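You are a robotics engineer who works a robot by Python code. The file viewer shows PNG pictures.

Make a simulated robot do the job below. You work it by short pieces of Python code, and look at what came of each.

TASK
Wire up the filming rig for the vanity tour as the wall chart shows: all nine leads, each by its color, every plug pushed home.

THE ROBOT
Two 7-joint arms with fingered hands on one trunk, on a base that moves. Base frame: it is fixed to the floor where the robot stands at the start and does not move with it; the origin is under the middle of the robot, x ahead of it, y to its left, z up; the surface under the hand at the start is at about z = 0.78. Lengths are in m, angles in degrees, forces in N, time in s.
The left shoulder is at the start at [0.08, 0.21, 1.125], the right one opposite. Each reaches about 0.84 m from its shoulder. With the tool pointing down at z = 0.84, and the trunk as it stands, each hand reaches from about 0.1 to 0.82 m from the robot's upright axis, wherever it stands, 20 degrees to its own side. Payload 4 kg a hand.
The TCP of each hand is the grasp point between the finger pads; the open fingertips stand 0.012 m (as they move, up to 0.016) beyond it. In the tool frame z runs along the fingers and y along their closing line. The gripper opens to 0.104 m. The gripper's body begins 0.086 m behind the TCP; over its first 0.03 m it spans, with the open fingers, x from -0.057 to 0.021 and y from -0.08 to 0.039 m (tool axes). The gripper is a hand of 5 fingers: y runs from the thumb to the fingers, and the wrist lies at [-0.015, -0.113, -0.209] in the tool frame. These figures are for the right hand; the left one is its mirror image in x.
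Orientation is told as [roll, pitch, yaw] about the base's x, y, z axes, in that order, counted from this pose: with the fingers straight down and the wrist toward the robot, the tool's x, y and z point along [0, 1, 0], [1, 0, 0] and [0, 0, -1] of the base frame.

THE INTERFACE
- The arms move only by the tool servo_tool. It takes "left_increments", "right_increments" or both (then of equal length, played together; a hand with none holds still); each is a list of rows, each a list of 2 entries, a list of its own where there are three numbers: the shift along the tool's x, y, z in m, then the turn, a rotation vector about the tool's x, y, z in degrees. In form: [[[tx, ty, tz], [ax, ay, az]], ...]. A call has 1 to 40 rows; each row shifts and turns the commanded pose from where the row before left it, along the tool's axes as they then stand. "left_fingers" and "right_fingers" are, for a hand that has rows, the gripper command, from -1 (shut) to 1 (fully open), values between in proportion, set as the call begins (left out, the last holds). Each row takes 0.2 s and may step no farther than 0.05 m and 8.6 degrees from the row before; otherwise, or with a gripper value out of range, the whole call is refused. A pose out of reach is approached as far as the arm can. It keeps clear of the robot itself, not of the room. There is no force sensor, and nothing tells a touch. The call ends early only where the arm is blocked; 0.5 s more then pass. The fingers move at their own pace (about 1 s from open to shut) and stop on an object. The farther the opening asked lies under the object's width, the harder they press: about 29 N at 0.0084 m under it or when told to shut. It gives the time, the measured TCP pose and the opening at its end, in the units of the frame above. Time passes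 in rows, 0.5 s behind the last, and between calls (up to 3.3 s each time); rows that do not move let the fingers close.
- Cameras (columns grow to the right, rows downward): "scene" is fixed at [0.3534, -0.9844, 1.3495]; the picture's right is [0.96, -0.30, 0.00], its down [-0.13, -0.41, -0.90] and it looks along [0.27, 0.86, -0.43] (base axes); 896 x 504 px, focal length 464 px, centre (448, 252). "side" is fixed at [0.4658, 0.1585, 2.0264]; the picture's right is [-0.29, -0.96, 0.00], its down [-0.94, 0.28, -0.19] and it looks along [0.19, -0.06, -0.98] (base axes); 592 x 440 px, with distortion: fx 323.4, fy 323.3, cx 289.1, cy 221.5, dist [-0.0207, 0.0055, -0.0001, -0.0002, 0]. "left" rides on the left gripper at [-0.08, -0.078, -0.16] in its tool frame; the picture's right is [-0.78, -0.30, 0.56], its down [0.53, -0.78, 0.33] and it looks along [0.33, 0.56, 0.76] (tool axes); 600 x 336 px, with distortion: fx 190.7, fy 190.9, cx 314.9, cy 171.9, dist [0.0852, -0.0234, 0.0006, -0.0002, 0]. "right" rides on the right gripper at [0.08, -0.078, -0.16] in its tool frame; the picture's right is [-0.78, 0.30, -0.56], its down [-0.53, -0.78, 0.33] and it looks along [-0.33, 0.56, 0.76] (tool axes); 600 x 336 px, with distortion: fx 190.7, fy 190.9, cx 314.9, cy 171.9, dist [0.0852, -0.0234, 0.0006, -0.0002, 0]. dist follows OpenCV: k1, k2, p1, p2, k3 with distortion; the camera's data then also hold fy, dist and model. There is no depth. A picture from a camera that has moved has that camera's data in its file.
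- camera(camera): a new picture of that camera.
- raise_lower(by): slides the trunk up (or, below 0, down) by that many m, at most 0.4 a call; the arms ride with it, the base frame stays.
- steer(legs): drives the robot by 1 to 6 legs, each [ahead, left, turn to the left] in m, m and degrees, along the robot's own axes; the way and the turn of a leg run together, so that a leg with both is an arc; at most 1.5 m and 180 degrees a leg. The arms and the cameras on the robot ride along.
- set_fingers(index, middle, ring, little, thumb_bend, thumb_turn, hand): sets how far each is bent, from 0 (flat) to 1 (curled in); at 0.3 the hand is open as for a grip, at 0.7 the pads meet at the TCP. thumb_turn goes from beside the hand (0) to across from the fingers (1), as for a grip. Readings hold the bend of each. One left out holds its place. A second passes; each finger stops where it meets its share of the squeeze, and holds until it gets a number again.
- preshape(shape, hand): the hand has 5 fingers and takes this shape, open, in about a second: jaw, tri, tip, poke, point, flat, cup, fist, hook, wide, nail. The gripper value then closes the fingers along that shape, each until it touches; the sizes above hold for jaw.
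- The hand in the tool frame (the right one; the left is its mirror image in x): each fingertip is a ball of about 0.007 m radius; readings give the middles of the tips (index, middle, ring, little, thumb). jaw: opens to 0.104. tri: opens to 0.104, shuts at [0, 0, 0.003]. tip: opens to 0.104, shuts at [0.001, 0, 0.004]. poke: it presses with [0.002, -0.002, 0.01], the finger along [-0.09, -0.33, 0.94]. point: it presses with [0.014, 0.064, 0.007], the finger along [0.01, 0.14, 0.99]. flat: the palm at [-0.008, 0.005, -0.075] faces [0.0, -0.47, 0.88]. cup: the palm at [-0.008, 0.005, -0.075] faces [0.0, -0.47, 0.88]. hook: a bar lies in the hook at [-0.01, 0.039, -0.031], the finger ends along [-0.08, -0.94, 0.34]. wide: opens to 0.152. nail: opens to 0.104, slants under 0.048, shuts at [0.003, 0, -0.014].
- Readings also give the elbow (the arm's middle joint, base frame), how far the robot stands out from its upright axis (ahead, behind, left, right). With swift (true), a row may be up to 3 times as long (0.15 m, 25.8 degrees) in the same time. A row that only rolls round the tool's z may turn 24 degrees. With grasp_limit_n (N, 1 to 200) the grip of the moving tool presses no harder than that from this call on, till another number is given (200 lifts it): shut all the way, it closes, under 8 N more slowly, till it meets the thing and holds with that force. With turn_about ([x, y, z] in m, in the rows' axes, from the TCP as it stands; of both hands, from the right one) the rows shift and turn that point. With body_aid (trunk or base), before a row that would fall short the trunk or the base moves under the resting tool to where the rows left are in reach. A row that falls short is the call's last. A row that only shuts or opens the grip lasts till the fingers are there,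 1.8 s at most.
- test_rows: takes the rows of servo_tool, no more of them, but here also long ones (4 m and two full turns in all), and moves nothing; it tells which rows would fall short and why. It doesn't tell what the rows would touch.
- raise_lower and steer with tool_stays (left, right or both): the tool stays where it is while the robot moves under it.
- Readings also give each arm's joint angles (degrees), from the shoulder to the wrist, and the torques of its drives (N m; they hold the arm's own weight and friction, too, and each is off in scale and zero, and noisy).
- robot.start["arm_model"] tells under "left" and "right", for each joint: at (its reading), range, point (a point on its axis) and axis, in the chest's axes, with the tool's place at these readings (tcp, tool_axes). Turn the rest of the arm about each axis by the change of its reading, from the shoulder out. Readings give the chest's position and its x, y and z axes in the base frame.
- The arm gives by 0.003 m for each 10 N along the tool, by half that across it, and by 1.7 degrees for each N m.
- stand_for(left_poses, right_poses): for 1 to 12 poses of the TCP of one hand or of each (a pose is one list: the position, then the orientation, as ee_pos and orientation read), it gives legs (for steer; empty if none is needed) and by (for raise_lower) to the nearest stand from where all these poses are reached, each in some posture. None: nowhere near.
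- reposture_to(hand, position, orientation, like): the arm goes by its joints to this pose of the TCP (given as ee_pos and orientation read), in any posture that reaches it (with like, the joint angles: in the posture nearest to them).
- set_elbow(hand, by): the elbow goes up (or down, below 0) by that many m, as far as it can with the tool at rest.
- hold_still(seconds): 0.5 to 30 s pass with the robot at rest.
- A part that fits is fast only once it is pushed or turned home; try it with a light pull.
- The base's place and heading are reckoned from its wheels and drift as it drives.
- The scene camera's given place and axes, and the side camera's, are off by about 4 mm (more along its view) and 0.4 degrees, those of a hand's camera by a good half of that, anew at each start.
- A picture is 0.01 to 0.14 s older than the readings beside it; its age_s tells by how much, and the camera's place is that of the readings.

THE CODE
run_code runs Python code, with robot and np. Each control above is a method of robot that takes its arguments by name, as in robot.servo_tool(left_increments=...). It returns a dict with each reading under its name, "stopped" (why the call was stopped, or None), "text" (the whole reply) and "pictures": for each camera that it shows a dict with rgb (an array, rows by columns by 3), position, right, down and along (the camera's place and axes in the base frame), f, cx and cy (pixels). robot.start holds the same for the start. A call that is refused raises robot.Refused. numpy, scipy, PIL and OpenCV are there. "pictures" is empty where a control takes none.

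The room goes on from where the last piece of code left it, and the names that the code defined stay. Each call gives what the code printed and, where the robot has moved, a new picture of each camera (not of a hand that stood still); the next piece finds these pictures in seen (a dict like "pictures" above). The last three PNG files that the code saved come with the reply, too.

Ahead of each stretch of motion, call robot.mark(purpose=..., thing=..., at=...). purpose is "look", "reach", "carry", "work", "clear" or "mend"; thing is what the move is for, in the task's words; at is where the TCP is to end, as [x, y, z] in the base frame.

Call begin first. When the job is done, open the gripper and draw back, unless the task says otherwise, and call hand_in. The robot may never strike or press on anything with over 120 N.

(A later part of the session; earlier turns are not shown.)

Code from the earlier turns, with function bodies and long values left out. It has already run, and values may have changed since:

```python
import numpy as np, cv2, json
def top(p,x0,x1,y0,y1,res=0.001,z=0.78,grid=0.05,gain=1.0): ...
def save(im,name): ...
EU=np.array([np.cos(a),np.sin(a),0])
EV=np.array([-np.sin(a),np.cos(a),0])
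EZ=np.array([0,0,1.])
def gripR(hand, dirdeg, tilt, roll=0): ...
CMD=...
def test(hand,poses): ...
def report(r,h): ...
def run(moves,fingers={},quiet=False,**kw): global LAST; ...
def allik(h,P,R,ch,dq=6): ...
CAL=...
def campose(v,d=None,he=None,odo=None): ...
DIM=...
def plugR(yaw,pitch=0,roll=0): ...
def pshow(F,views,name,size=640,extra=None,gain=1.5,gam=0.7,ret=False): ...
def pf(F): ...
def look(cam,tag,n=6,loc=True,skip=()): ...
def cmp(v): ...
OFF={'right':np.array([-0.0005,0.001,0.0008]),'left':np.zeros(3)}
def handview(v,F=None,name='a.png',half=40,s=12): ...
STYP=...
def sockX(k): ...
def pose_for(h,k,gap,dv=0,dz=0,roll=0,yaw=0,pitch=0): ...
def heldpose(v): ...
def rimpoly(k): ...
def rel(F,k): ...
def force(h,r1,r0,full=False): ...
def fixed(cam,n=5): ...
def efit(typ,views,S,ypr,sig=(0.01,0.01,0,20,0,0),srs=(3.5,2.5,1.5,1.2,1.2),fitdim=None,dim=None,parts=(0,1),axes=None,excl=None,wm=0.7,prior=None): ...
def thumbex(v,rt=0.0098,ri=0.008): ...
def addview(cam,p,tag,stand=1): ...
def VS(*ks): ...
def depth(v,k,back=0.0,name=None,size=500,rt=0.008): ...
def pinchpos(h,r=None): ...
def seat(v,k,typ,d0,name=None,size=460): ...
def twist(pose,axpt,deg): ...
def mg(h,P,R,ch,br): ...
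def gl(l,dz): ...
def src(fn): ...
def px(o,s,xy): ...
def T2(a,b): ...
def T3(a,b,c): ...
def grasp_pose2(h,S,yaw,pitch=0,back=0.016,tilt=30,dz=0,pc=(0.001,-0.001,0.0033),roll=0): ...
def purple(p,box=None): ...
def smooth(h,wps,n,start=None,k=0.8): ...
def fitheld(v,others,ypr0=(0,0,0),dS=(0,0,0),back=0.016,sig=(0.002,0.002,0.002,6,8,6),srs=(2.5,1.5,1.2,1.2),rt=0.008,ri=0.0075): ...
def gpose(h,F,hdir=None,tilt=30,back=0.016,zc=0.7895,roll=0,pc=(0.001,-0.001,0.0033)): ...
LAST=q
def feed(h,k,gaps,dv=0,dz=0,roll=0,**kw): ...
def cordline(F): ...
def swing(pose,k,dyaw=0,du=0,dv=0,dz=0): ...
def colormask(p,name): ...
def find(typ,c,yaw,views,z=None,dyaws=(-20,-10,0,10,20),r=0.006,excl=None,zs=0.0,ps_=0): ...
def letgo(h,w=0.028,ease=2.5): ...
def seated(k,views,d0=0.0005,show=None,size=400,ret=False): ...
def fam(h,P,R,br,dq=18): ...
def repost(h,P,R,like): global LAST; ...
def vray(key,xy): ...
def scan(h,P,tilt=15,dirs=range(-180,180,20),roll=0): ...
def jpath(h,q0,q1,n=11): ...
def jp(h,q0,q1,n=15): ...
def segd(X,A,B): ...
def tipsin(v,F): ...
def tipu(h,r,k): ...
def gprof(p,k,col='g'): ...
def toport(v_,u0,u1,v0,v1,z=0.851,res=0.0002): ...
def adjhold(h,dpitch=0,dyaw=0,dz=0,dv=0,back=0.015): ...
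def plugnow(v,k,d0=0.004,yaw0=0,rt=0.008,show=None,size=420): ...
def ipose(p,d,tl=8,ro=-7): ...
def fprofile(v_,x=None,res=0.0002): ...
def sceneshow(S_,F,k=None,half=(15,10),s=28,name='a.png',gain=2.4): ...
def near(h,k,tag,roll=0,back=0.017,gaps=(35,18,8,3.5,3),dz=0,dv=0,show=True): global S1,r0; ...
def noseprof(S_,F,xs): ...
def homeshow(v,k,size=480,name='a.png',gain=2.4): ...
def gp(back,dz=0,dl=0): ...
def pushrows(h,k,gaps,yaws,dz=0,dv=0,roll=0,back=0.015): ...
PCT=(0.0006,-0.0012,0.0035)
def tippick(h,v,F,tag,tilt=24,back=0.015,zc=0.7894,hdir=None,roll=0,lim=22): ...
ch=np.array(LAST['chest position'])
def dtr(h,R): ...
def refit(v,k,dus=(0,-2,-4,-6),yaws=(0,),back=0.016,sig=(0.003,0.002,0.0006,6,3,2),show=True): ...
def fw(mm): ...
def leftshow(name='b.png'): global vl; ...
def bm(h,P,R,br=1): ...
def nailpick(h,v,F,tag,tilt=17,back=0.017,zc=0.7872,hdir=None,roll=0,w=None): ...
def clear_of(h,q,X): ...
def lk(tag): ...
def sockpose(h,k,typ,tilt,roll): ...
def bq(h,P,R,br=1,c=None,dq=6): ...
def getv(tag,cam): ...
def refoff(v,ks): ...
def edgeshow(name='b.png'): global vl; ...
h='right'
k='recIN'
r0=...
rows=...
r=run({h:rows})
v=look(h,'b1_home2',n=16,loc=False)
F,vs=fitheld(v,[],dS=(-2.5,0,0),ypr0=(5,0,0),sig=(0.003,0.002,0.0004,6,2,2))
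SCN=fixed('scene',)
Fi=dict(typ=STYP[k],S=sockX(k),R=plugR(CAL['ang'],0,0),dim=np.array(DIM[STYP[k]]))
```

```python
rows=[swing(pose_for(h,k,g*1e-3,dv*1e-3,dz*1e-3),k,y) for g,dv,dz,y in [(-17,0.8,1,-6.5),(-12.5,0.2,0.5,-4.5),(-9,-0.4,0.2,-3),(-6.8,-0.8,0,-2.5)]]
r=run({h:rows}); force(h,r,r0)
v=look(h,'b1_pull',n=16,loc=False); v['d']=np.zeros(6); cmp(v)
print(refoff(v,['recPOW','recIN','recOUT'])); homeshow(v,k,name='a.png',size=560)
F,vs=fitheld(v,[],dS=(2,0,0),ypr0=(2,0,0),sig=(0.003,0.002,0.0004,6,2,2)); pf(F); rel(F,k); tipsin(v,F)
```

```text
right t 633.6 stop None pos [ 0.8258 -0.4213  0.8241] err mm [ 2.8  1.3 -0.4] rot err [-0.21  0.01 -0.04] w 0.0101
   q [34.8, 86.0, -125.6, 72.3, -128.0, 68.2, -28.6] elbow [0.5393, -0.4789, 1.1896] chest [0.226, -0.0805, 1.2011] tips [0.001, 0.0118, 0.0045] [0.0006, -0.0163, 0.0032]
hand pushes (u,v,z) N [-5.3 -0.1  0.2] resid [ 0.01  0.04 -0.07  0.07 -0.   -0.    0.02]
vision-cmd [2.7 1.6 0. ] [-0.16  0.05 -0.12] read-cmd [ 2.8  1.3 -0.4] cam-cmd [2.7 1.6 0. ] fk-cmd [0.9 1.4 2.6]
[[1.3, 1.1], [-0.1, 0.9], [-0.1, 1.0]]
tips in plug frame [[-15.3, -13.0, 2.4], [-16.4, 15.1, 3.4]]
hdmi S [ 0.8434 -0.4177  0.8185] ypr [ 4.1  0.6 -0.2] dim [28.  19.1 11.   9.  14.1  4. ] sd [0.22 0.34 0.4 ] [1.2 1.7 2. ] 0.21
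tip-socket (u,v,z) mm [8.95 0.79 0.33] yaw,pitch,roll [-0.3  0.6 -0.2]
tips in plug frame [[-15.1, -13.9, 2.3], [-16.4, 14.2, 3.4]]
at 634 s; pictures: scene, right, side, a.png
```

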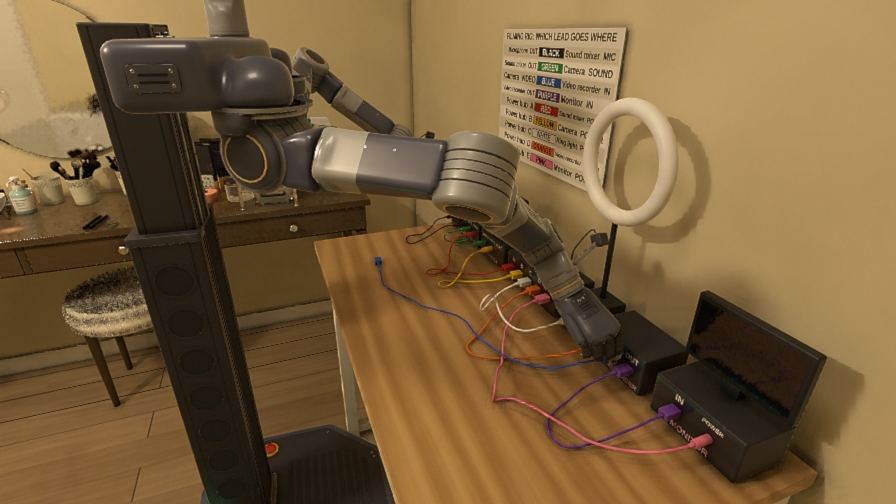

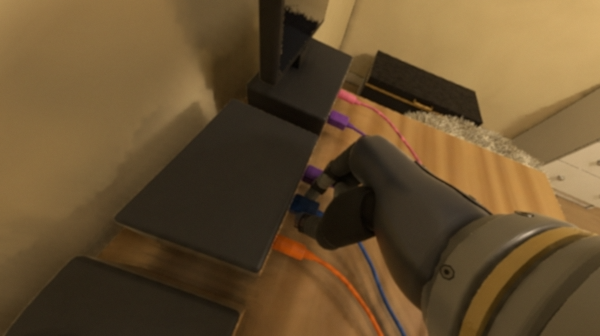

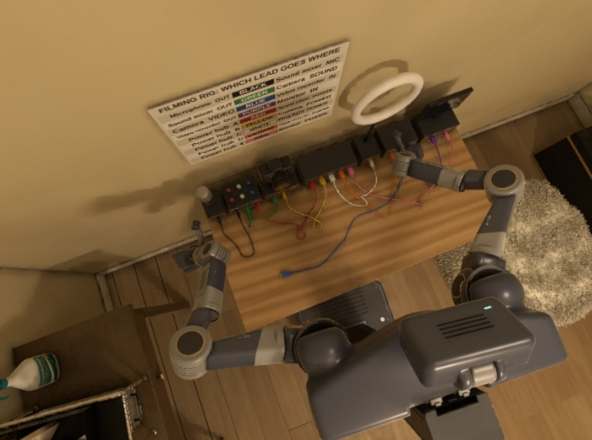

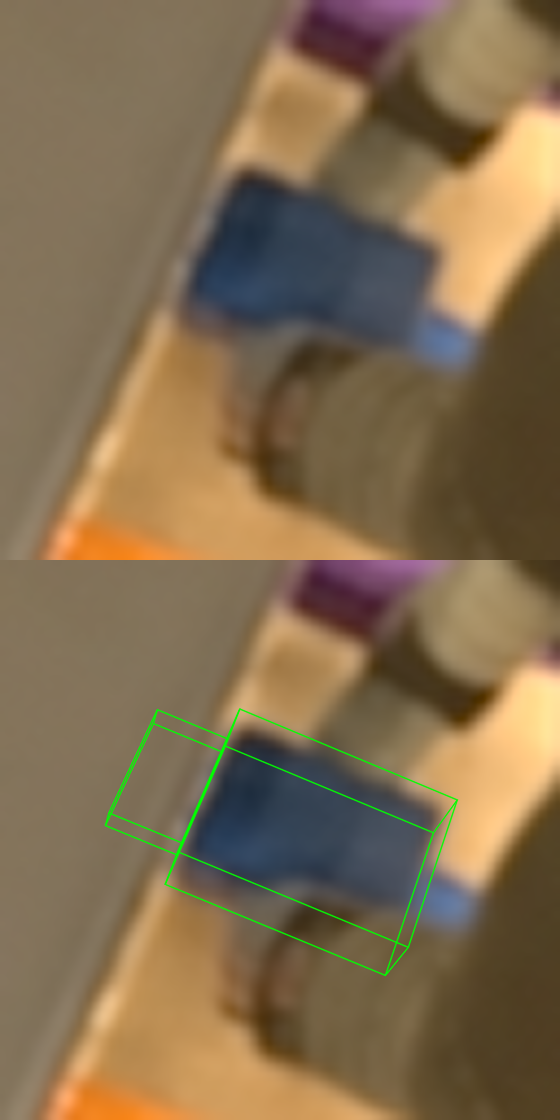

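```python
Pn,Rn=swing(pose_for(h,k,-0.0103,-0.0004,0.0002),k,-2.5)
PARKR=(np.array([0.56,-0.28,0.90]),gripR('right',40,20))
robot.mark(purpose='clear',thing='blue plug in recorder IN',at=[float(x) for x in PARKR[0]])
run({h:[(Pn,Rn)]},quiet=True)
run({h:[(Pn,Rn)]*2},{h:fw(24.5)},quiet=True)
r=run({h:smooth(h,[(Pn+EZ*0.023-EU*0.004,Rn),(Pn+EZ*0.04-EU*0.035,Rn)],4)})
v=look(h,'b1_rel',n=16); cmp(v)
SCN=fixed('scene'); SID=fixed('side')
save(np.hstack([seated(kk,[(h,campose(v))],size=360) for kk in ('recPOW','recIN','recOUT')]),'a.png')
F2=find('hdmi',(0.495,0.225),85,[('scene',SCN),('side',SID)],dyaws=(-20,-10,0,10,20),r=0.008); pf(F2); pshow(F2,[('scene',SCN),('side',SID)],'b.png',420)
```

```text
right t 637.1 stop None pos [ 0.7897 -0.4244  0.864 ] err mm [-1.9  0.4 -0.7] rot err [-0.22  0.21 -0.14] w 0.0243
   q [40.4, 92.5, -124.6, 85.1, -127.1, 72.1, -25.8] elbow [0.5173, -0.5001, 1.2253] chest [0.2247, -0.0814, 1.2007] tips [-0.0003, 0.0199, 0.005] [-0.0001, -0.0211, 0.0027]
no labels
vision-cmd [-1.8  0.6 -1. ] [-0.26  0.17 -0.16] read-cmd [-1.9  0.4 -0.7] cam-cmd [-1.8  0.6 -1. ] fk-cmd [-3.4 -0.3  0.3]
recPOW shoulder gap mm -1.1 +- 0.5 sc 0.33 tip-socket (u,v,z) mm [10.06  0.45 -0.15] yaw,pitch,roll [-1.8 -3.5 -0. ]
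recIN shoulder gap mm -0.3 +- 0.3 sc 0.4 tip-socket (u,v,z) mm [ 9.25  0.46 -0.83] yaw,pitch,roll [-1.2 -4.2 -0. ]
recOUT shoulder gap mm -1.0 +- 0.3 sc 0.28 tip-socket (u,v,z) mm [10.01  0.27 -0.57] yaw,pitch,roll [-0.3 -4.4 -0. ]
hdmi S [0.5025 0.2221 0.7866] ypr [85.7  0.   0. ] dim [28.  19.1 11.   9.  14.1  4. ] sd [2.11 2.99 0.  ] [6.8 0.  0. ] 0.36
at 637 s; pictures: scene, right, side, a.png, b.png
```

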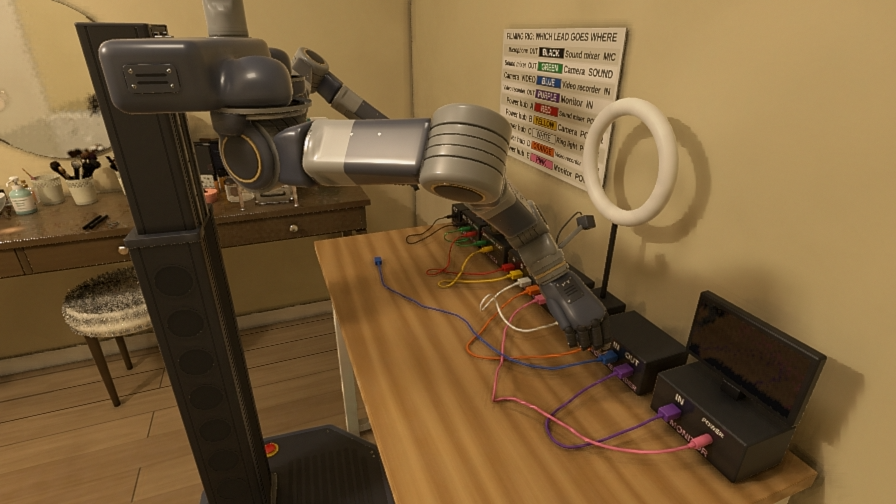

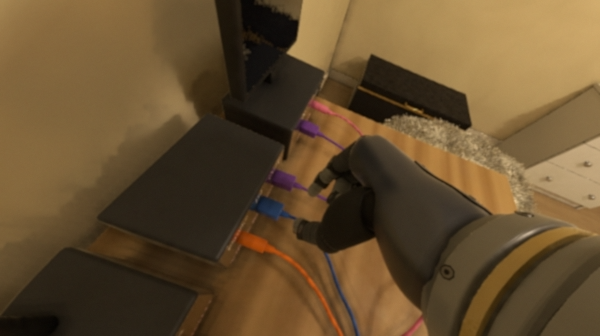

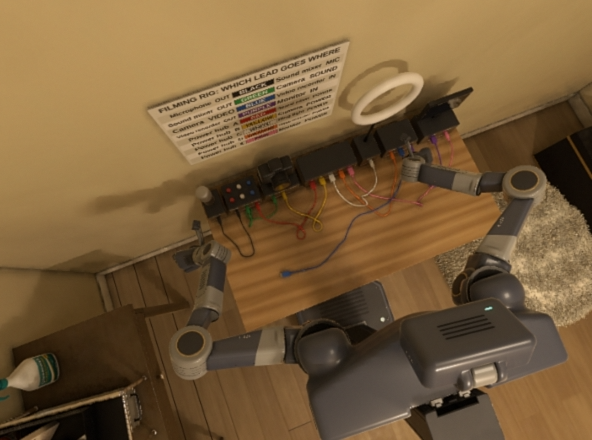

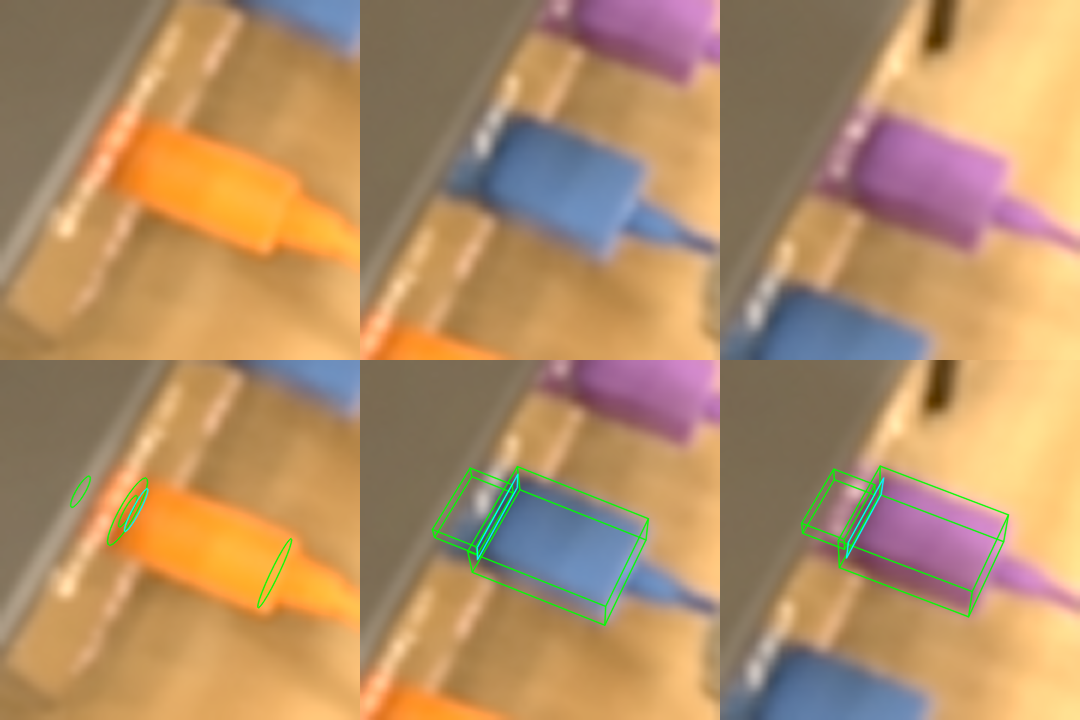

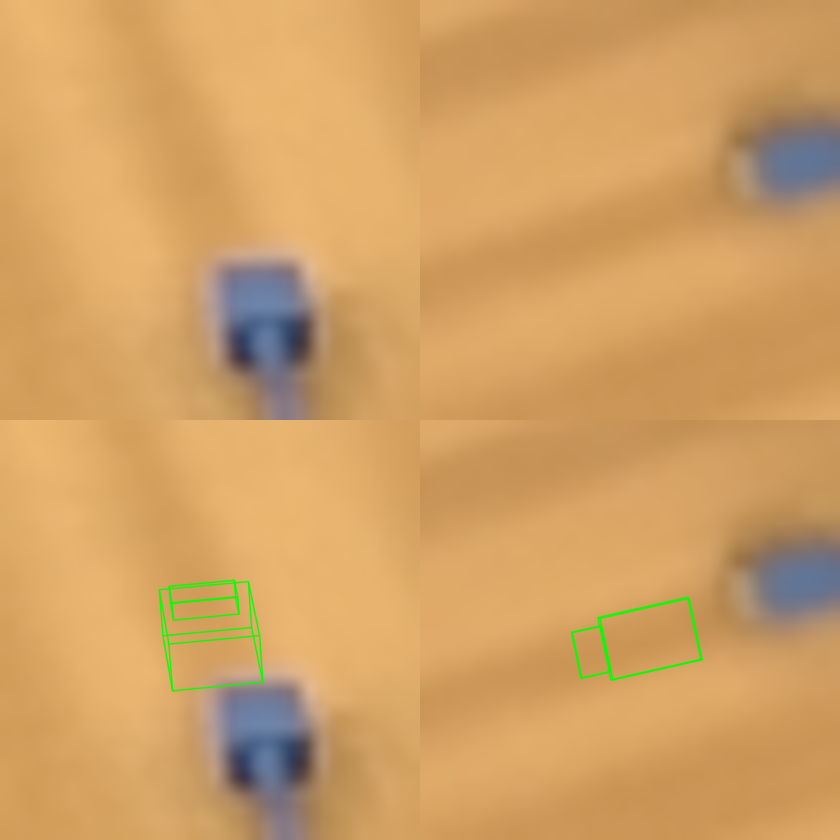

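```python
print(refoff(v,['recPOW','recIN','recOUT','monIN']))
for kk in ('recIN','recOUT','monIN'):
    Fx=efit('hdmi',[('scene',SCN)],sockX(kk),[CAL['ang'],0,0],sig=(0.003,0.0005,0.001,2,2,0),srs=(2,1.5,1.2),axes=[EU,EV,EZ],parts=(0,)); rel(Fx,kk)
p=campose(v); X=sockX('recIN'); 
im=top(p,0.79,0.88,-0.52,-0.36,0.00015,z=0.8238,gain=2.2); save(im,'a.png')
F2=find('hdmi',(0.503,0.178),88,[('scene',SCN),('side',SID)],dyaws=(-15,0,15),r=0.005); pf(F2); pshow(F2,[('scene',SCN),('side',SID)],'b.png',420)
```

```text
[[1.5, 1.0], [-0.3, 0.7], [1.5, -0.2], [-0.4, 0.3]]
tip-socket (u,v,z) mm [8.72 0.11 0.81] yaw,pitch,roll [-0.1  1.2 -0. ]
tip-socket (u,v,z) mm [8.99 0.13 0.63] yaw,pitch,roll [0.3 1.1 0. ]
tip-socket (u,v,z) mm [8.57 0.12 0.71] yaw,pitch,roll [-0.2  0.9 -0. ]
hdmi S [0.5052 0.1719 0.7866] ypr [87.1  0.   0. ] dim [28.  19.1 11.   9.  14.1  4. ] sd [0.67 0.75 0.  ] [2.2 0.  0. ] 0.19
at 637 s; pictures: a.png, b.png
```

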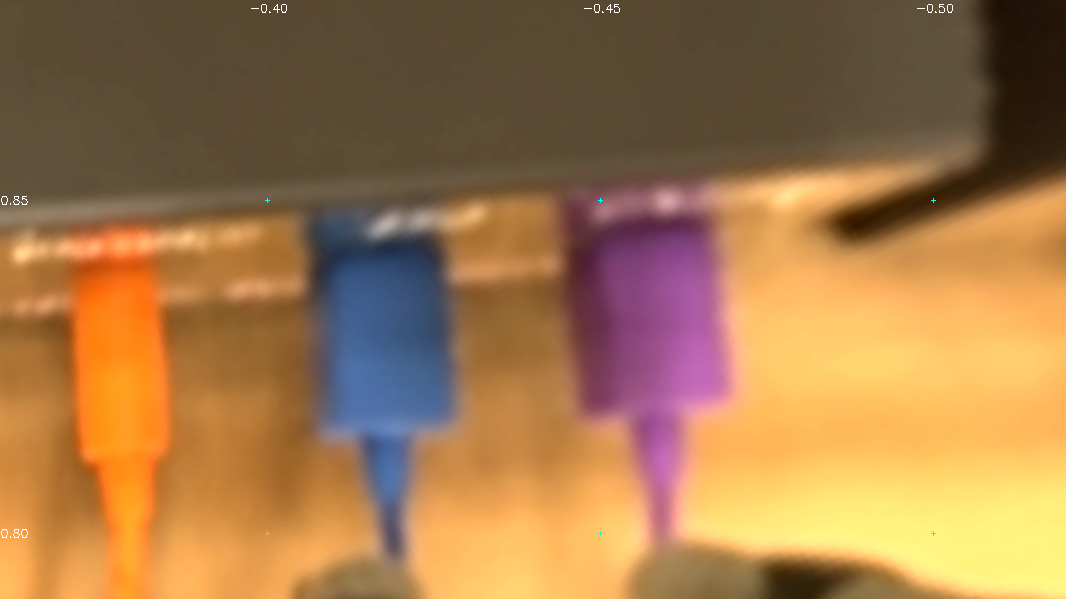

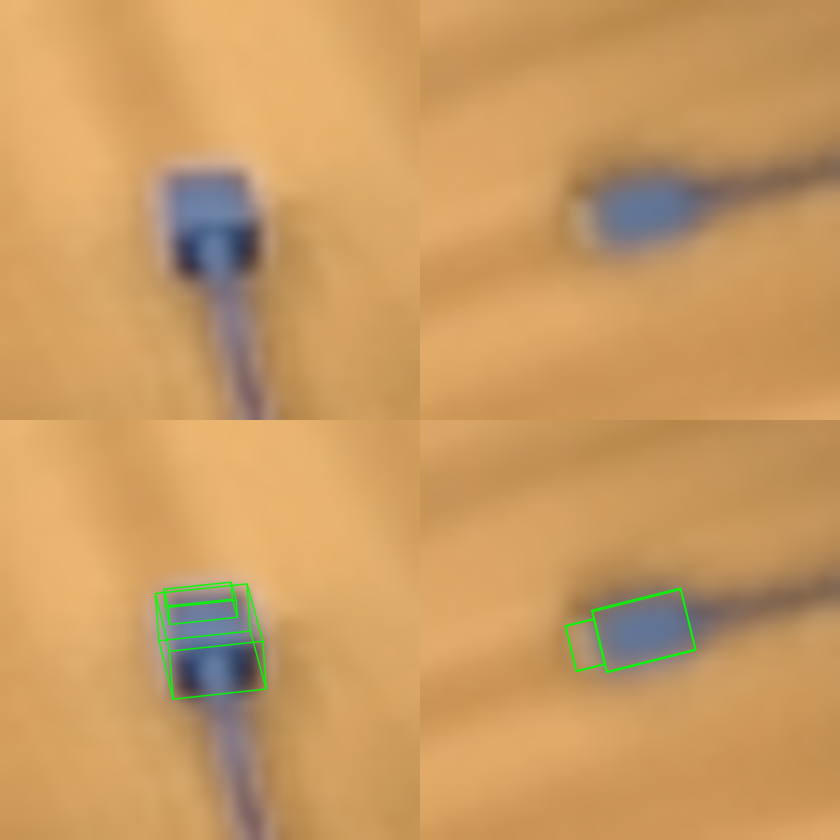

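```python
OFF['left']=np.array([0.0006,-0.0001,-0.002])
Ph,Rh=gpose('left',F2,tilt=23,back=0.016,zc=0.7894+0.028,pc=PCT)
print(Ph,bq('left',Ph,Rh)); print(bq('right',*PARKR))
psL=smooth('left',[(np.array([0.58,0.28,0.88]),gripR('left',50,21)),(Ph+EZ*0.025,Rh),(Ph,Rh)],14)
psR=smooth('right',[(np.array([0.70,-0.39,0.895]),gripR('right',15,21)),PARKR],len(psL))
print(len(psL),len(psR)); print(test('left',psL)); print(test('right',psR))
# clearance of the scene view
def segd(a,b,c,d):
    t=np.linspace(0,1,60)[:,None]; A=a+(b-a)*t; B=c+(d-c)*t; return np.min(np.linalg.norm(A[:,None]-B[None],axis=2))
cam=SCN['position']
for P,dr in [(PARKR[0],40),(np.array([0.52,-0.28,0.9]),40),(np.array([0.52,-0.3,0.9]),60),(np.array([0.5,-0.25,0.9]),30),(np.array([0.56,-0.21,0.9]),40)]:
    R=gripR('right',dr,20); L=[x for x in allik('right',P,R,ch,6) if x[0][5]>=0 and x[0][2]<-60 and x[0][4]<0]
    q,el,m=max(L,key=lambda x:x[2]); w=P+R@np.array([-0.015,-0.113,-0.209]); cm=P+R@np.array([0.08,-0.078,-0.16])
    print(P,dr,m,np.round(el,2),np.round(w,2),[round(min(segd(cam,X,el,w),segd(cam,X,w,P),segd(cam,X,w,cm)),3) for X in (sockX('camVID'),F2['S'])])
```

```text
[0.5025 0.1542 0.8224] 21 [31, 83, -126, 96, -77, 90, 68]
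7 [36, 97, -138, 140, -152, 89, -2]
19 19
every row is in reach
left fingertips at the last pose, as now bent (base frame): [[0.485, 0.151, 0.834], [0.505, 0.127, 0.862], [0.507, 0.108, 0.862], [0.507, 0.096, 0.863], [0.519, 0.148, 0.836]]
every row is in reach
right fingertips at the last pose, as now bent (base frame): [[0.573, -0.294, 0.896], [0.539, -0.292, 0.941], [0.522, -0.301, 0.944], [0.512, -0.308, 0.946], [0.547, -0.263, 0.897]]
[ 0.56 -0.28  0.9 ] 40 7.152534859590332 [ 0.53 -0.48  1.25] [ 0.42 -0.25  1.09] [np.float64(0.135), np.float64(0.034)]
[ 0.52 -0.28  0.9 ] 40 2.0688350963994253 [ 0.55 -0.46  1.22] [ 0.38 -0.25  1.09] [np.float64(0.129), np.float64(0.006)]
Traceback (most recent call last):
  File "code347", line 13, in <module>
    q,el,m=max(L,key=lambda x:x[2]); w=P+R@np.array([-0.015,-0.113,-0.209]); cm=P+R@np.array([0.08,-0.078,-0.16])
           ~~~^^^^^^^^^^^^^^^^^^^^^
ValueError: max() iterable argument is empty
at 637 s; pictures: scene, side
```

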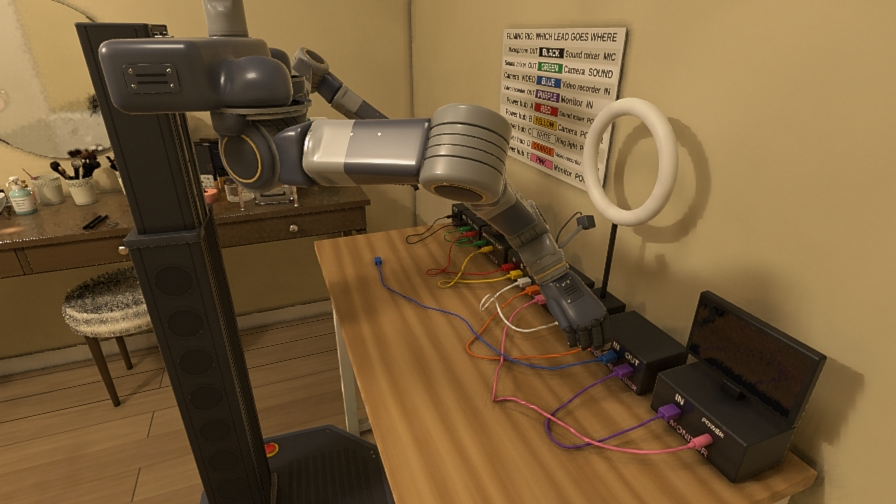

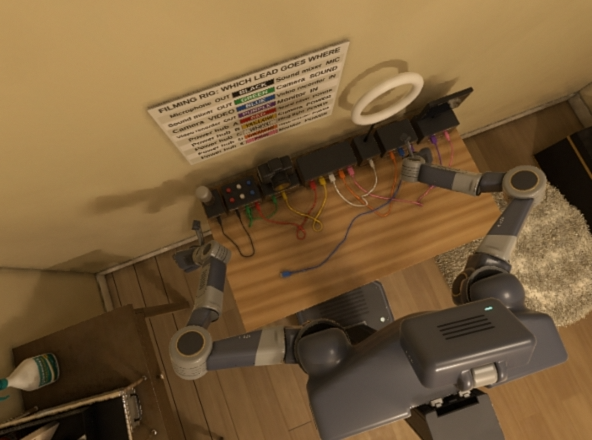

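```python
for x in (0.56,0.60):
  for y in (-0.24,-0.30,-0.36):
    for dr,tl in ((20,10),(35,10),(20,20),(5,15)):
        P=np.array([x,y,0.885]); R=gripR('right',dr,tl); L=[a for a in allik('right',P,R,ch,8) if a[0][5]>=0 and a[0][2]<-60 and a[0][4]<0]
        if not L: continue
        q,el,m=max(L,key=lambda a:a[2]); w=P+R@np.array([-0.015,-0.113,-0.209]); cm=P+R@np.array([0.08,-0.078,-0.16])
        print(P,dr,tl,round(m),np.round(el,2),np.round(w,2),[float(round(min(segd(cam,X,el,w),segd(cam,X,w,P),segd(cam,X,w,cm)),3)) for X in (sockX('camVID'),F2['S'])])
```

```text
[ 0.56  -0.24   0.885] 20 10 19 [ 0.59 -0.37  1.27] [ 0.47 -0.15  1.09] [0.144, 0.063]
[ 0.56  -0.24   0.885] 35 10 18 [ 0.58 -0.4   1.24] [ 0.45 -0.18  1.09] [0.145, 0.053]
[ 0.56  -0.24   0.885] 20 20 14 [ 0.59 -0.38  1.22] [ 0.44 -0.16  1.08] [0.146, 0.044]
[ 0.56  -0.24   0.885] 5 15 19 [ 0.59 -0.35  1.26] [ 0.48 -0.13  1.08] [0.144, 0.067]
[ 0.56  -0.3    0.885] 20 10 18 [ 0.55 -0.46  1.24] [ 0.47 -0.21  1.09] [0.133, 0.061]
[ 0.56  -0.3    0.885] 35 10 13 [ 0.51 -0.5   1.21] [ 0.45 -0.24  1.09] [0.103, 0.047]
[ 0.56  -0.3    0.885] 20 20 11 [ 0.56 -0.45  1.24] [ 0.44 -0.22  1.08] [0.141, 0.037]
[ 0.56  -0.3    0.885] 5 15 19 [ 0.56 -0.43  1.25] [ 0.48 -0.19  1.08] [0.124, 0.064]
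[ 0.56  -0.36   0.885] 20 10 15 [ 0.47 -0.54  1.23] [ 0.47 -0.27  1.09] [0.099, 0.056]
[ 0.56  -0.36   0.885] 35 10 11 [ 0.46 -0.54  1.26] [ 0.45 -0.3   1.09] [0.118, 0.041]
[ 0.56  -0.36   0.885] 20 20 10 [ 0.46 -0.55  1.22] [ 0.44 -0.28  1.08] [0.107, 0.031]
[ 0.56  -0.36   0.885] 5 15 17 [ 0.5  -0.52  1.23] [ 0.48 -0.25  1.08] [0.091, 0.062]
[ 0.6   -0.24   0.885] 20 10 19 [ 0.58 -0.38  1.28] [ 0.51 -0.15  1.09] [0.109, 0.1]
[ 0.6   -0.24   0.885] 35 10 19 [ 0.57 -0.41  1.27] [ 0.49 -0.18  1.09] [0.111, 0.089]
[ 0.6   -0.24   0.885] 20 20 19 [ 0.58 -0.39  1.24] [ 0.48 -0.16  1.08] [0.113, 0.079]
[ 0.6   -0.24   0.885] 5 15 19 [ 0.59 -0.36  1.27] [ 0.52 -0.13  1.08] [0.109, 0.104]
[ 0.6   -0.3    0.885] 20 10 19 [ 0.55 -0.45  1.27] [ 0.51 -0.21  1.09] [0.099, 0.097]
[ 0.6   -0.3    0.885] 35 10 19 [ 0.49 -0.52  1.18] [ 0.49 -0.24  1.09] [0.08, 0.082]
[ 0.6   -0.3    0.885] 20 20 19 [ 0.53 -0.48  1.22] [ 0.48 -0.22  1.08] [0.108, 0.072]
[ 0.6   -0.3    0.885] 5 15 19 [ 0.56 -0.43  1.26] [ 0.52 -0.19  1.08] [0.099, 0.102]
[ 0.6   -0.36   0.885] 20 10 20 [ 0.46 -0.55  1.19] [ 0.51 -0.27  1.09] [0.078, 0.075]
[ 0.6   -0.36   0.885] 35 10 18 [ 0.45 -0.55  1.24] [ 0.49 -0.3   1.09] [0.091, 0.077]
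[ 0.6   -0.36   0.885] 20 20 14 [ 0.45 -0.55  1.2 ] [ 0.48 -0.28  1.08] [0.09, 0.064]
[ 0.6   -0.36   0.885] 5 15 19 [ 0.51 -0.5   1.26] [ 0.52 -0.25  1.08] [0.072, 0.099]
at 637 s; pictures: none, as the robot has not moved
```

```python
PARKR=(np.array([0.585,-0.29,0.89]),gripR('right',20,12))
h='left'; k='camVID'
robot.mark(purpose='reach',thing='blue lead, camera end',at=[float(x) for x in np.round(Ph,3)])
robot.preshape(shape='tip',hand='left')
psL=smooth('left',[(np.array([0.58,0.28,0.88]),gripR('left',50,21)),(Ph+EZ*0.025,Rh),(Ph,Rh)],18)
psR=smooth('right',[(np.array([0.70,-0.385,0.89]),gripR('right',12,17)),PARKR],12)
r=run({'left':psL,'right':psR},{'left':fw(34)})
v=look(h,'b2h',n=12); cmp(v); SCN=fixed('scene'); SID=fixed('side')
F=find('hdmi',F2['S'][:2],87,[(h,campose(v))],dyaws=(-6,0,6),r=0.003,excl={h:thumbex(v,0.008)}); pf(F); tipsin(v,F); handview(v,F,'a.png',45,6)
pshow(F,[('scene',SCN)],'b.png',420)
```

```text
left t 643.1 stop None pos [0.5033 0.1545 0.8196] err mm [ 0.8  0.3 -2.8] rot err [-0.09  0.2   0.18] w 0.0333
   q [33.7, 78.5, -122.6, 95.9, -80.8, 94.4, 69.1] elbow [0.5391, 0.3058, 1.152] chest [0.2248, -0.0812, 1.2036] tips [0.0003, 0.0241, 0.0036] [-0.0009, -0.0253, 0.0023]
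right t 643.1 stop None pos [ 0.5845 -0.2905  0.8898] err mm [-0.5 -0.5 -0.2] rot err [-0.07  0.19 -0.1 ] w 0.0243
   q [31.7, 93.0, -123.7, 126.1, -125.4, 96.6, -4.4] elbow [0.5473, -0.4638, 1.2306] chest [0.2248, -0.0812, 1.2036] tips [-0.0003, 0.0199, 0.005] [-0.0001, -0.0211, 0.0027]
no labels
vision-cmd [ 0.4  0.5 -3.7] [-0.08  0.22  0.19] read-cmd [ 0.8  0.3 -2.8] cam-cmd [ 0.4  0.5 -3.7] fk-cmd [-1.8 -0.6 -0.7]
hdmi S [0.5064 0.1736 0.7866] ypr [86.7  0.   0. ] dim [28.  19.1 11.   9.  14.1  4. ] sd [0.2  0.14 0.  ] [0.8 0.  0. ] 0.18
tips in plug frame [[-18.3, 26.4, 28.8], [-17.2, -22.9, 30.3]]
at 643 s; pictures: scene, right, left, side, a.png, b.png
```

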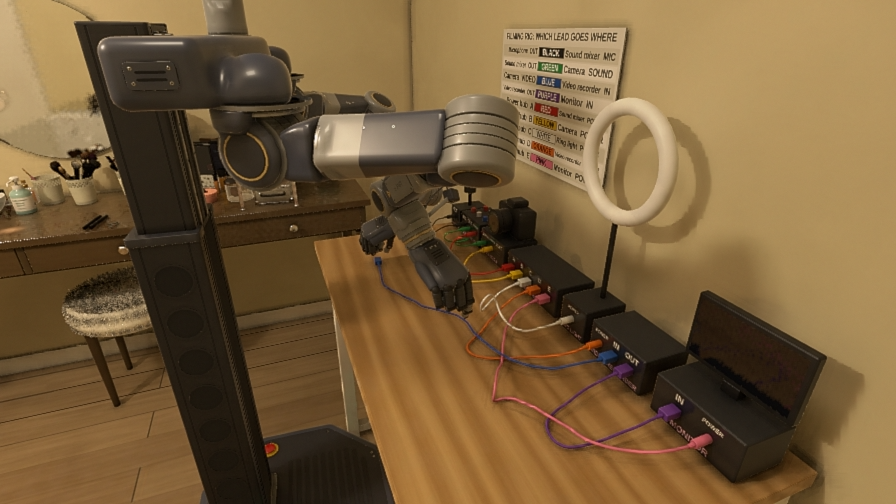

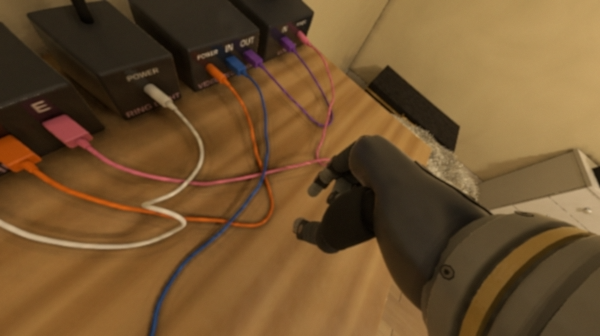

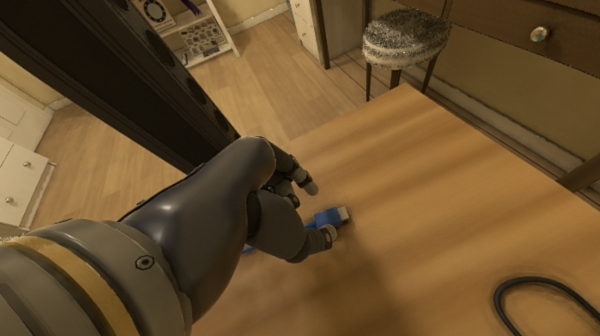

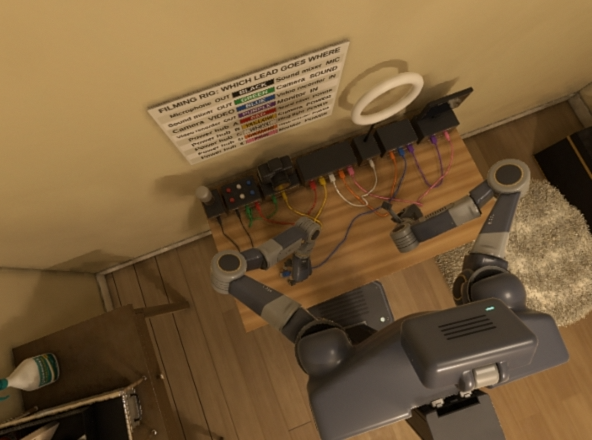

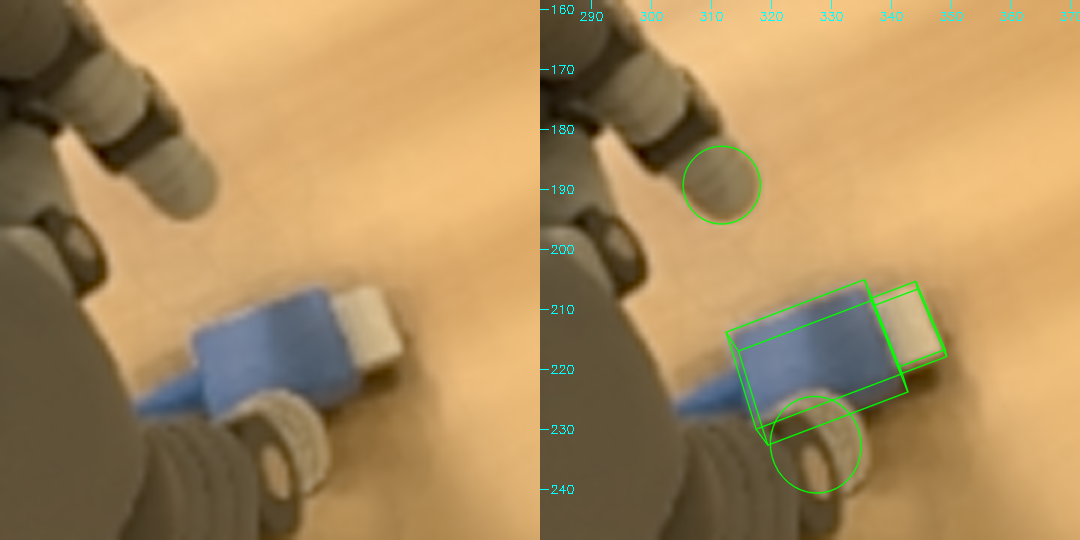

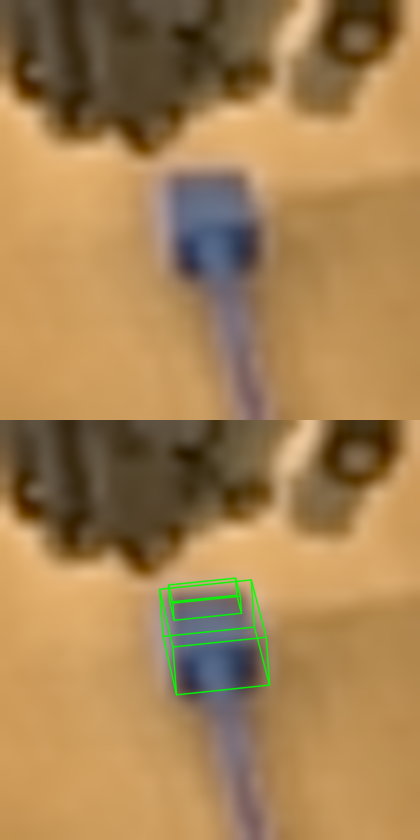

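```python
v,F=tippick(h,v,F,'b2g',tilt=23,back=0.016,zc=0.7888); report(LAST,h)
```

```text
step [ 0.0014  0.0013 -0.0269]
left t 645.7 stop None pos [0.5032 0.1543 0.7944] err mm [-0.7 -1.2 -1.1] rot err [-0.08  0.31 -0.02] w 0.0128
   q [32.5, 75.6, -125.1, 92.3, -83.1, 92.1, 67.4] elbow [0.5429, 0.2989, 1.1405] chest [0.2248, -0.0813, 1.2036] tips [-0.0004, 0.0139, 0.0039] [0.0005, -0.0128, 0.0026]
no labels
vision-cmd [-0.9 -1.1 -2.4] [-0.08  0.33  0.08] read-cmd [-0.7 -1.2 -1.1] cam-cmd [-0.9 -1.1 -2.4] fk-cmd [-2.1 -1.  -0.2]
hdmi S [0.5032 0.1719 0.7866] ypr [87.  0.  0.] dim [28.  19.1 11.   9.  14.1  4. ] sd [0.21 0.13 0.  ] [0.8 0.  0. ] 0.32
tips in plug frame [[-15.6, 13.2, 3.1], [-17.0, -13.5, 3.8]]
left t 645.7 stop None pos [0.5032 0.1543 0.7944] err mm [-0.7 -1.2 -1.1] rot err [-0.08  0.31 -0.02] w 0.0128
   q [32.5, 75.6, -125.1, 92.3, -83.1, 92.1, 67.4] elbow [0.5429, 0.2989, 1.1405] chest [0.2248, -0.0813, 1.2036] tips [-0.0004, 0.0139, 0.0039] [0.0005, -0.0128, 0.0026]
at 646 s; pictures: scene, left, side, a.png
```

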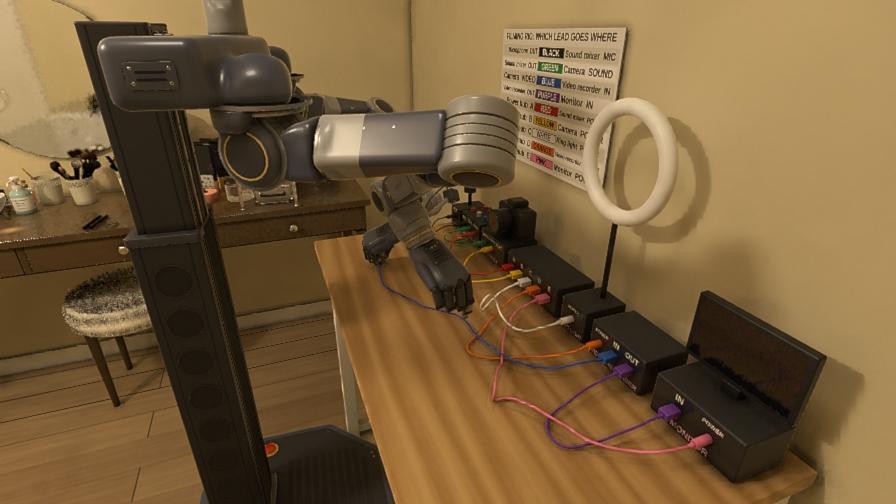

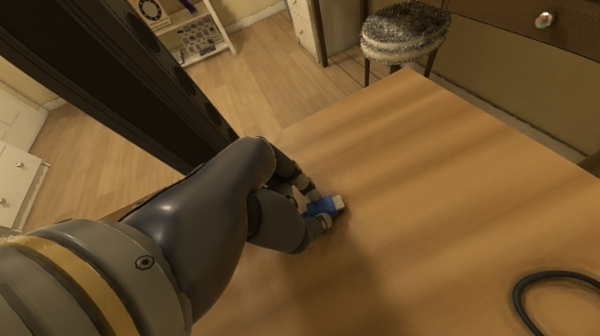

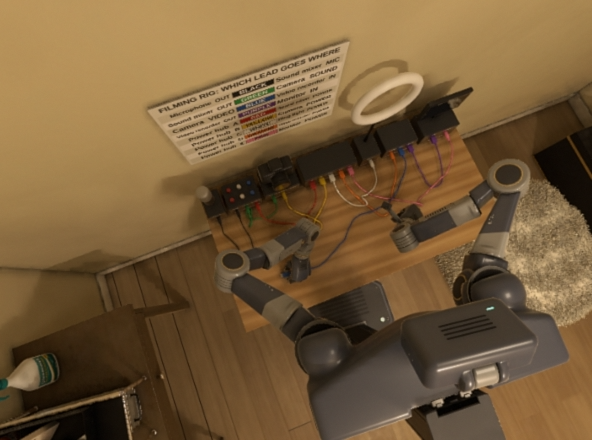

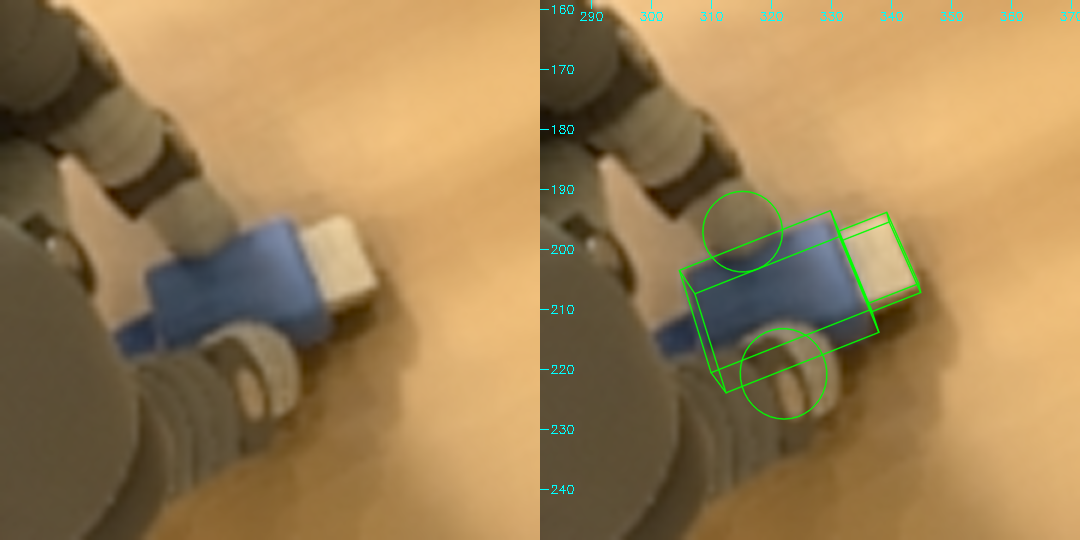

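```python
OFF[h]=np.array([0.0003,-0.0001,-0.003])
PS,RS=pose_for(h,k,0.035); print(PS,bq(h,PS,RS),bq(h,*pose_for(h,k,-0.018)))
robot.mark(purpose='carry',thing='blue lead, camera end',at=[float(x) for x in np.round(PS,3)])
P0,Rr=CMD[h][0].copy(),CMD[h][1].copy()
r=run({h:[(P0+EZ*s,Rr) for s in (0.004,0.010,0.016)]})
v=lk('b2l'); SCN=fixed('scene')
Hh=heldpose(v); F,vs=fitheld(v,[],sig=(0.002,0.002,0.0006,6,4,2)); pf(F); print(np.round(Hh['S'],4)); tipsin(v,F); pshow(F,vs+[('scene',SCN)],'b.png',420)
```

```text
[0.747  0.0351 0.8277] 21 [4, 82, -120, 73, -116, 93, 0] 26 [1, 82, -120, 60, -115, 89, -9]
left t 646.7 stop None pos [0.5032 0.1561 0.8097] err mm [-0.7  0.6 -1.8] rot err [-0.08  0.31 -0.02] w 0.0127
   q [33.1, 77.6, -123.8, 94.5, -81.7, 93.3, 68.0] elbow [0.5421, 0.3045, 1.1529] chest [0.2248, -0.0813, 1.2036] tips [-0.0004, 0.0139, 0.0039] [0.0005, -0.0128, 0.0026]
vision-cmd [-0.7  1.6 -3.5] [-0.13  0.31  0.07] read-cmd [-0.7  0.6 -1.8] cam-cmd [-0.1  1.  -2.5] fk-cmd [-1.8 -1.2 -0.3]
hdmi S [0.5036 0.1745 0.8016] ypr [86.8 -1.2 -0.2] dim [28.  19.1 11.   9.  14.1  4. ] sd [0.32 0.19 0.57] [1.1 2.2 1.9] 0.22
[0.5034 0.1746 0.8015]
tips in plug frame [[-15.6, 13.3, 2.7], [-16.9, -13.4, 3.3]]
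at 647 s; pictures: scene, left, side, b.png
```

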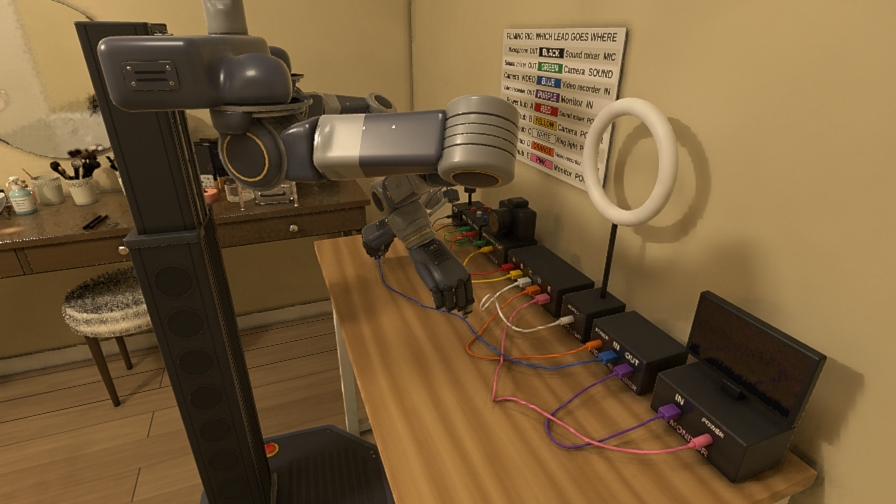

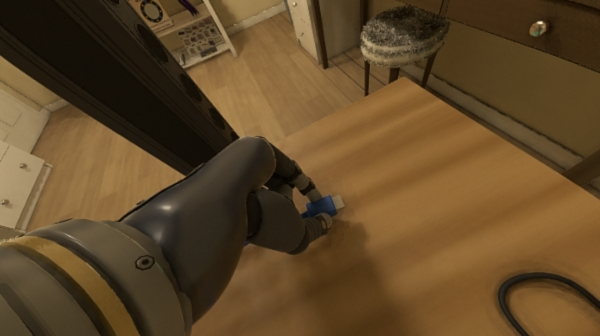

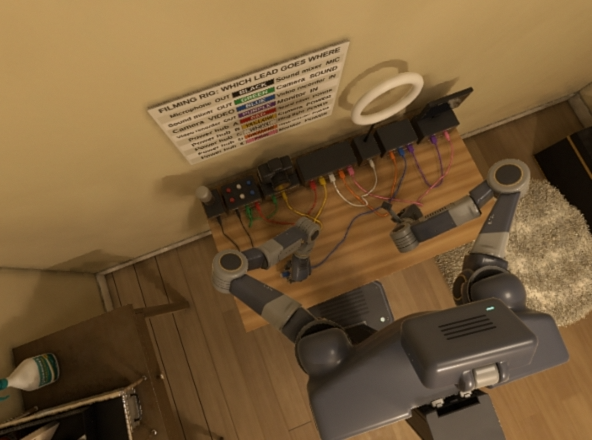

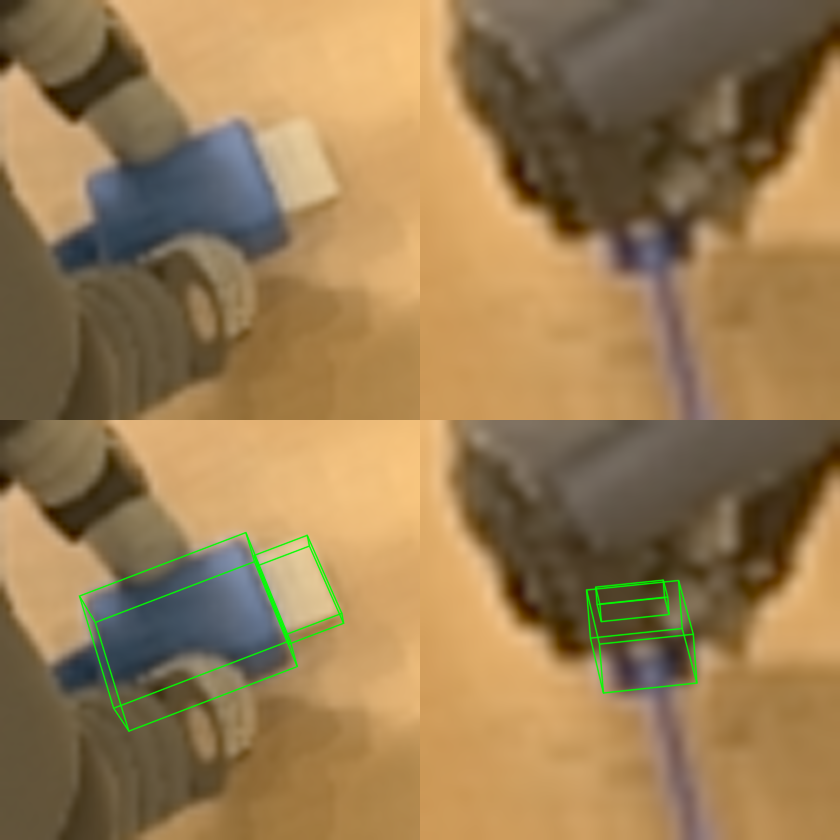

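```python
wp=[(np.array([0.515,0.145,0.845]),gripR(h,70,23)),(np.array([0.58,0.085,0.865]),gripR(h,38,23)),(np.array([0.68,0.037,0.85]),gripR(h,10,23)),(PS,RS)]
ps=smooth(h,wp,22); t=test(h,ps); print(len(ps),t[:60])
if t.startswith('every'):
    r=run({h:ps})
    v=look(h,'b2_standoff',n=16); cmp(v); SCN=fixed('scene')
    Hh=heldpose(v); rel(Hh,k)
    F,vs=fitheld(v,[],sig=(0.002,0.002,0.0006,6,4,2)); pf(F); rel(F,k); tipsin(v,F); pshow(F,vs+[('scene',SCN)],'b.png',480,extra=[rimpoly(k)],gain=2.2)
```

```text
22 every row is in reach
left fingertips at the last pose, as n
left t 651.8 stop None pos [0.7475 0.0336 0.827 ] err mm [ 0.5 -1.5 -0.7] rot err [ 0.18 -0.18  0.12] w 0.0126
   q [0.1, 87.4, -127.9, 73.9, -107.8, 88.3, 3.5] elbow [0.6038, 0.1444, 1.1957] chest [0.2243, -0.0825, 1.198] tips [-0.0008, 0.0143, 0.0035] [0.0008, -0.0128, 0.0032]
loc left b2_standoff ['camPOW', 'camVID', 'A'] rms 0.11 d [-0.9 -0.2 -1.4] [-0.06  0.03 -0.01] sd [0.3  0.28 0.3 ]
vision-cmd [ 0.5 -1.3 -3.9] [ 0.16 -0.17  0.16] read-cmd [ 0.5 -1.5 -0.7] cam-cmd [ 1.5 -0.9 -2.4] fk-cmd [-1.4 -2.1  0.1]
tip-socket (u,v,z) mm [-34.88  -1.1   -0.77] yaw,pitch,roll [0.2 0.2 0.1]
hdmi S [0.7642 0.0343 0.8174] ypr [-0.9 -0.4  0. ] dim [28.  19.1 11.   9.  14.1  4. ] sd [0.18 0.34 0.57] [1.1 2.  2. ] 0.14
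tip-socket (u,v,z) mm [-35.77  -3.45  -0.98] yaw,pitch,roll [-5.2 -0.4  0. ]
tips in plug frame [[-15.9, 13.7, 3.6], [-15.0, -13.4, 3.0]]
at 652 s; pictures: scene, left, side, b.png
```

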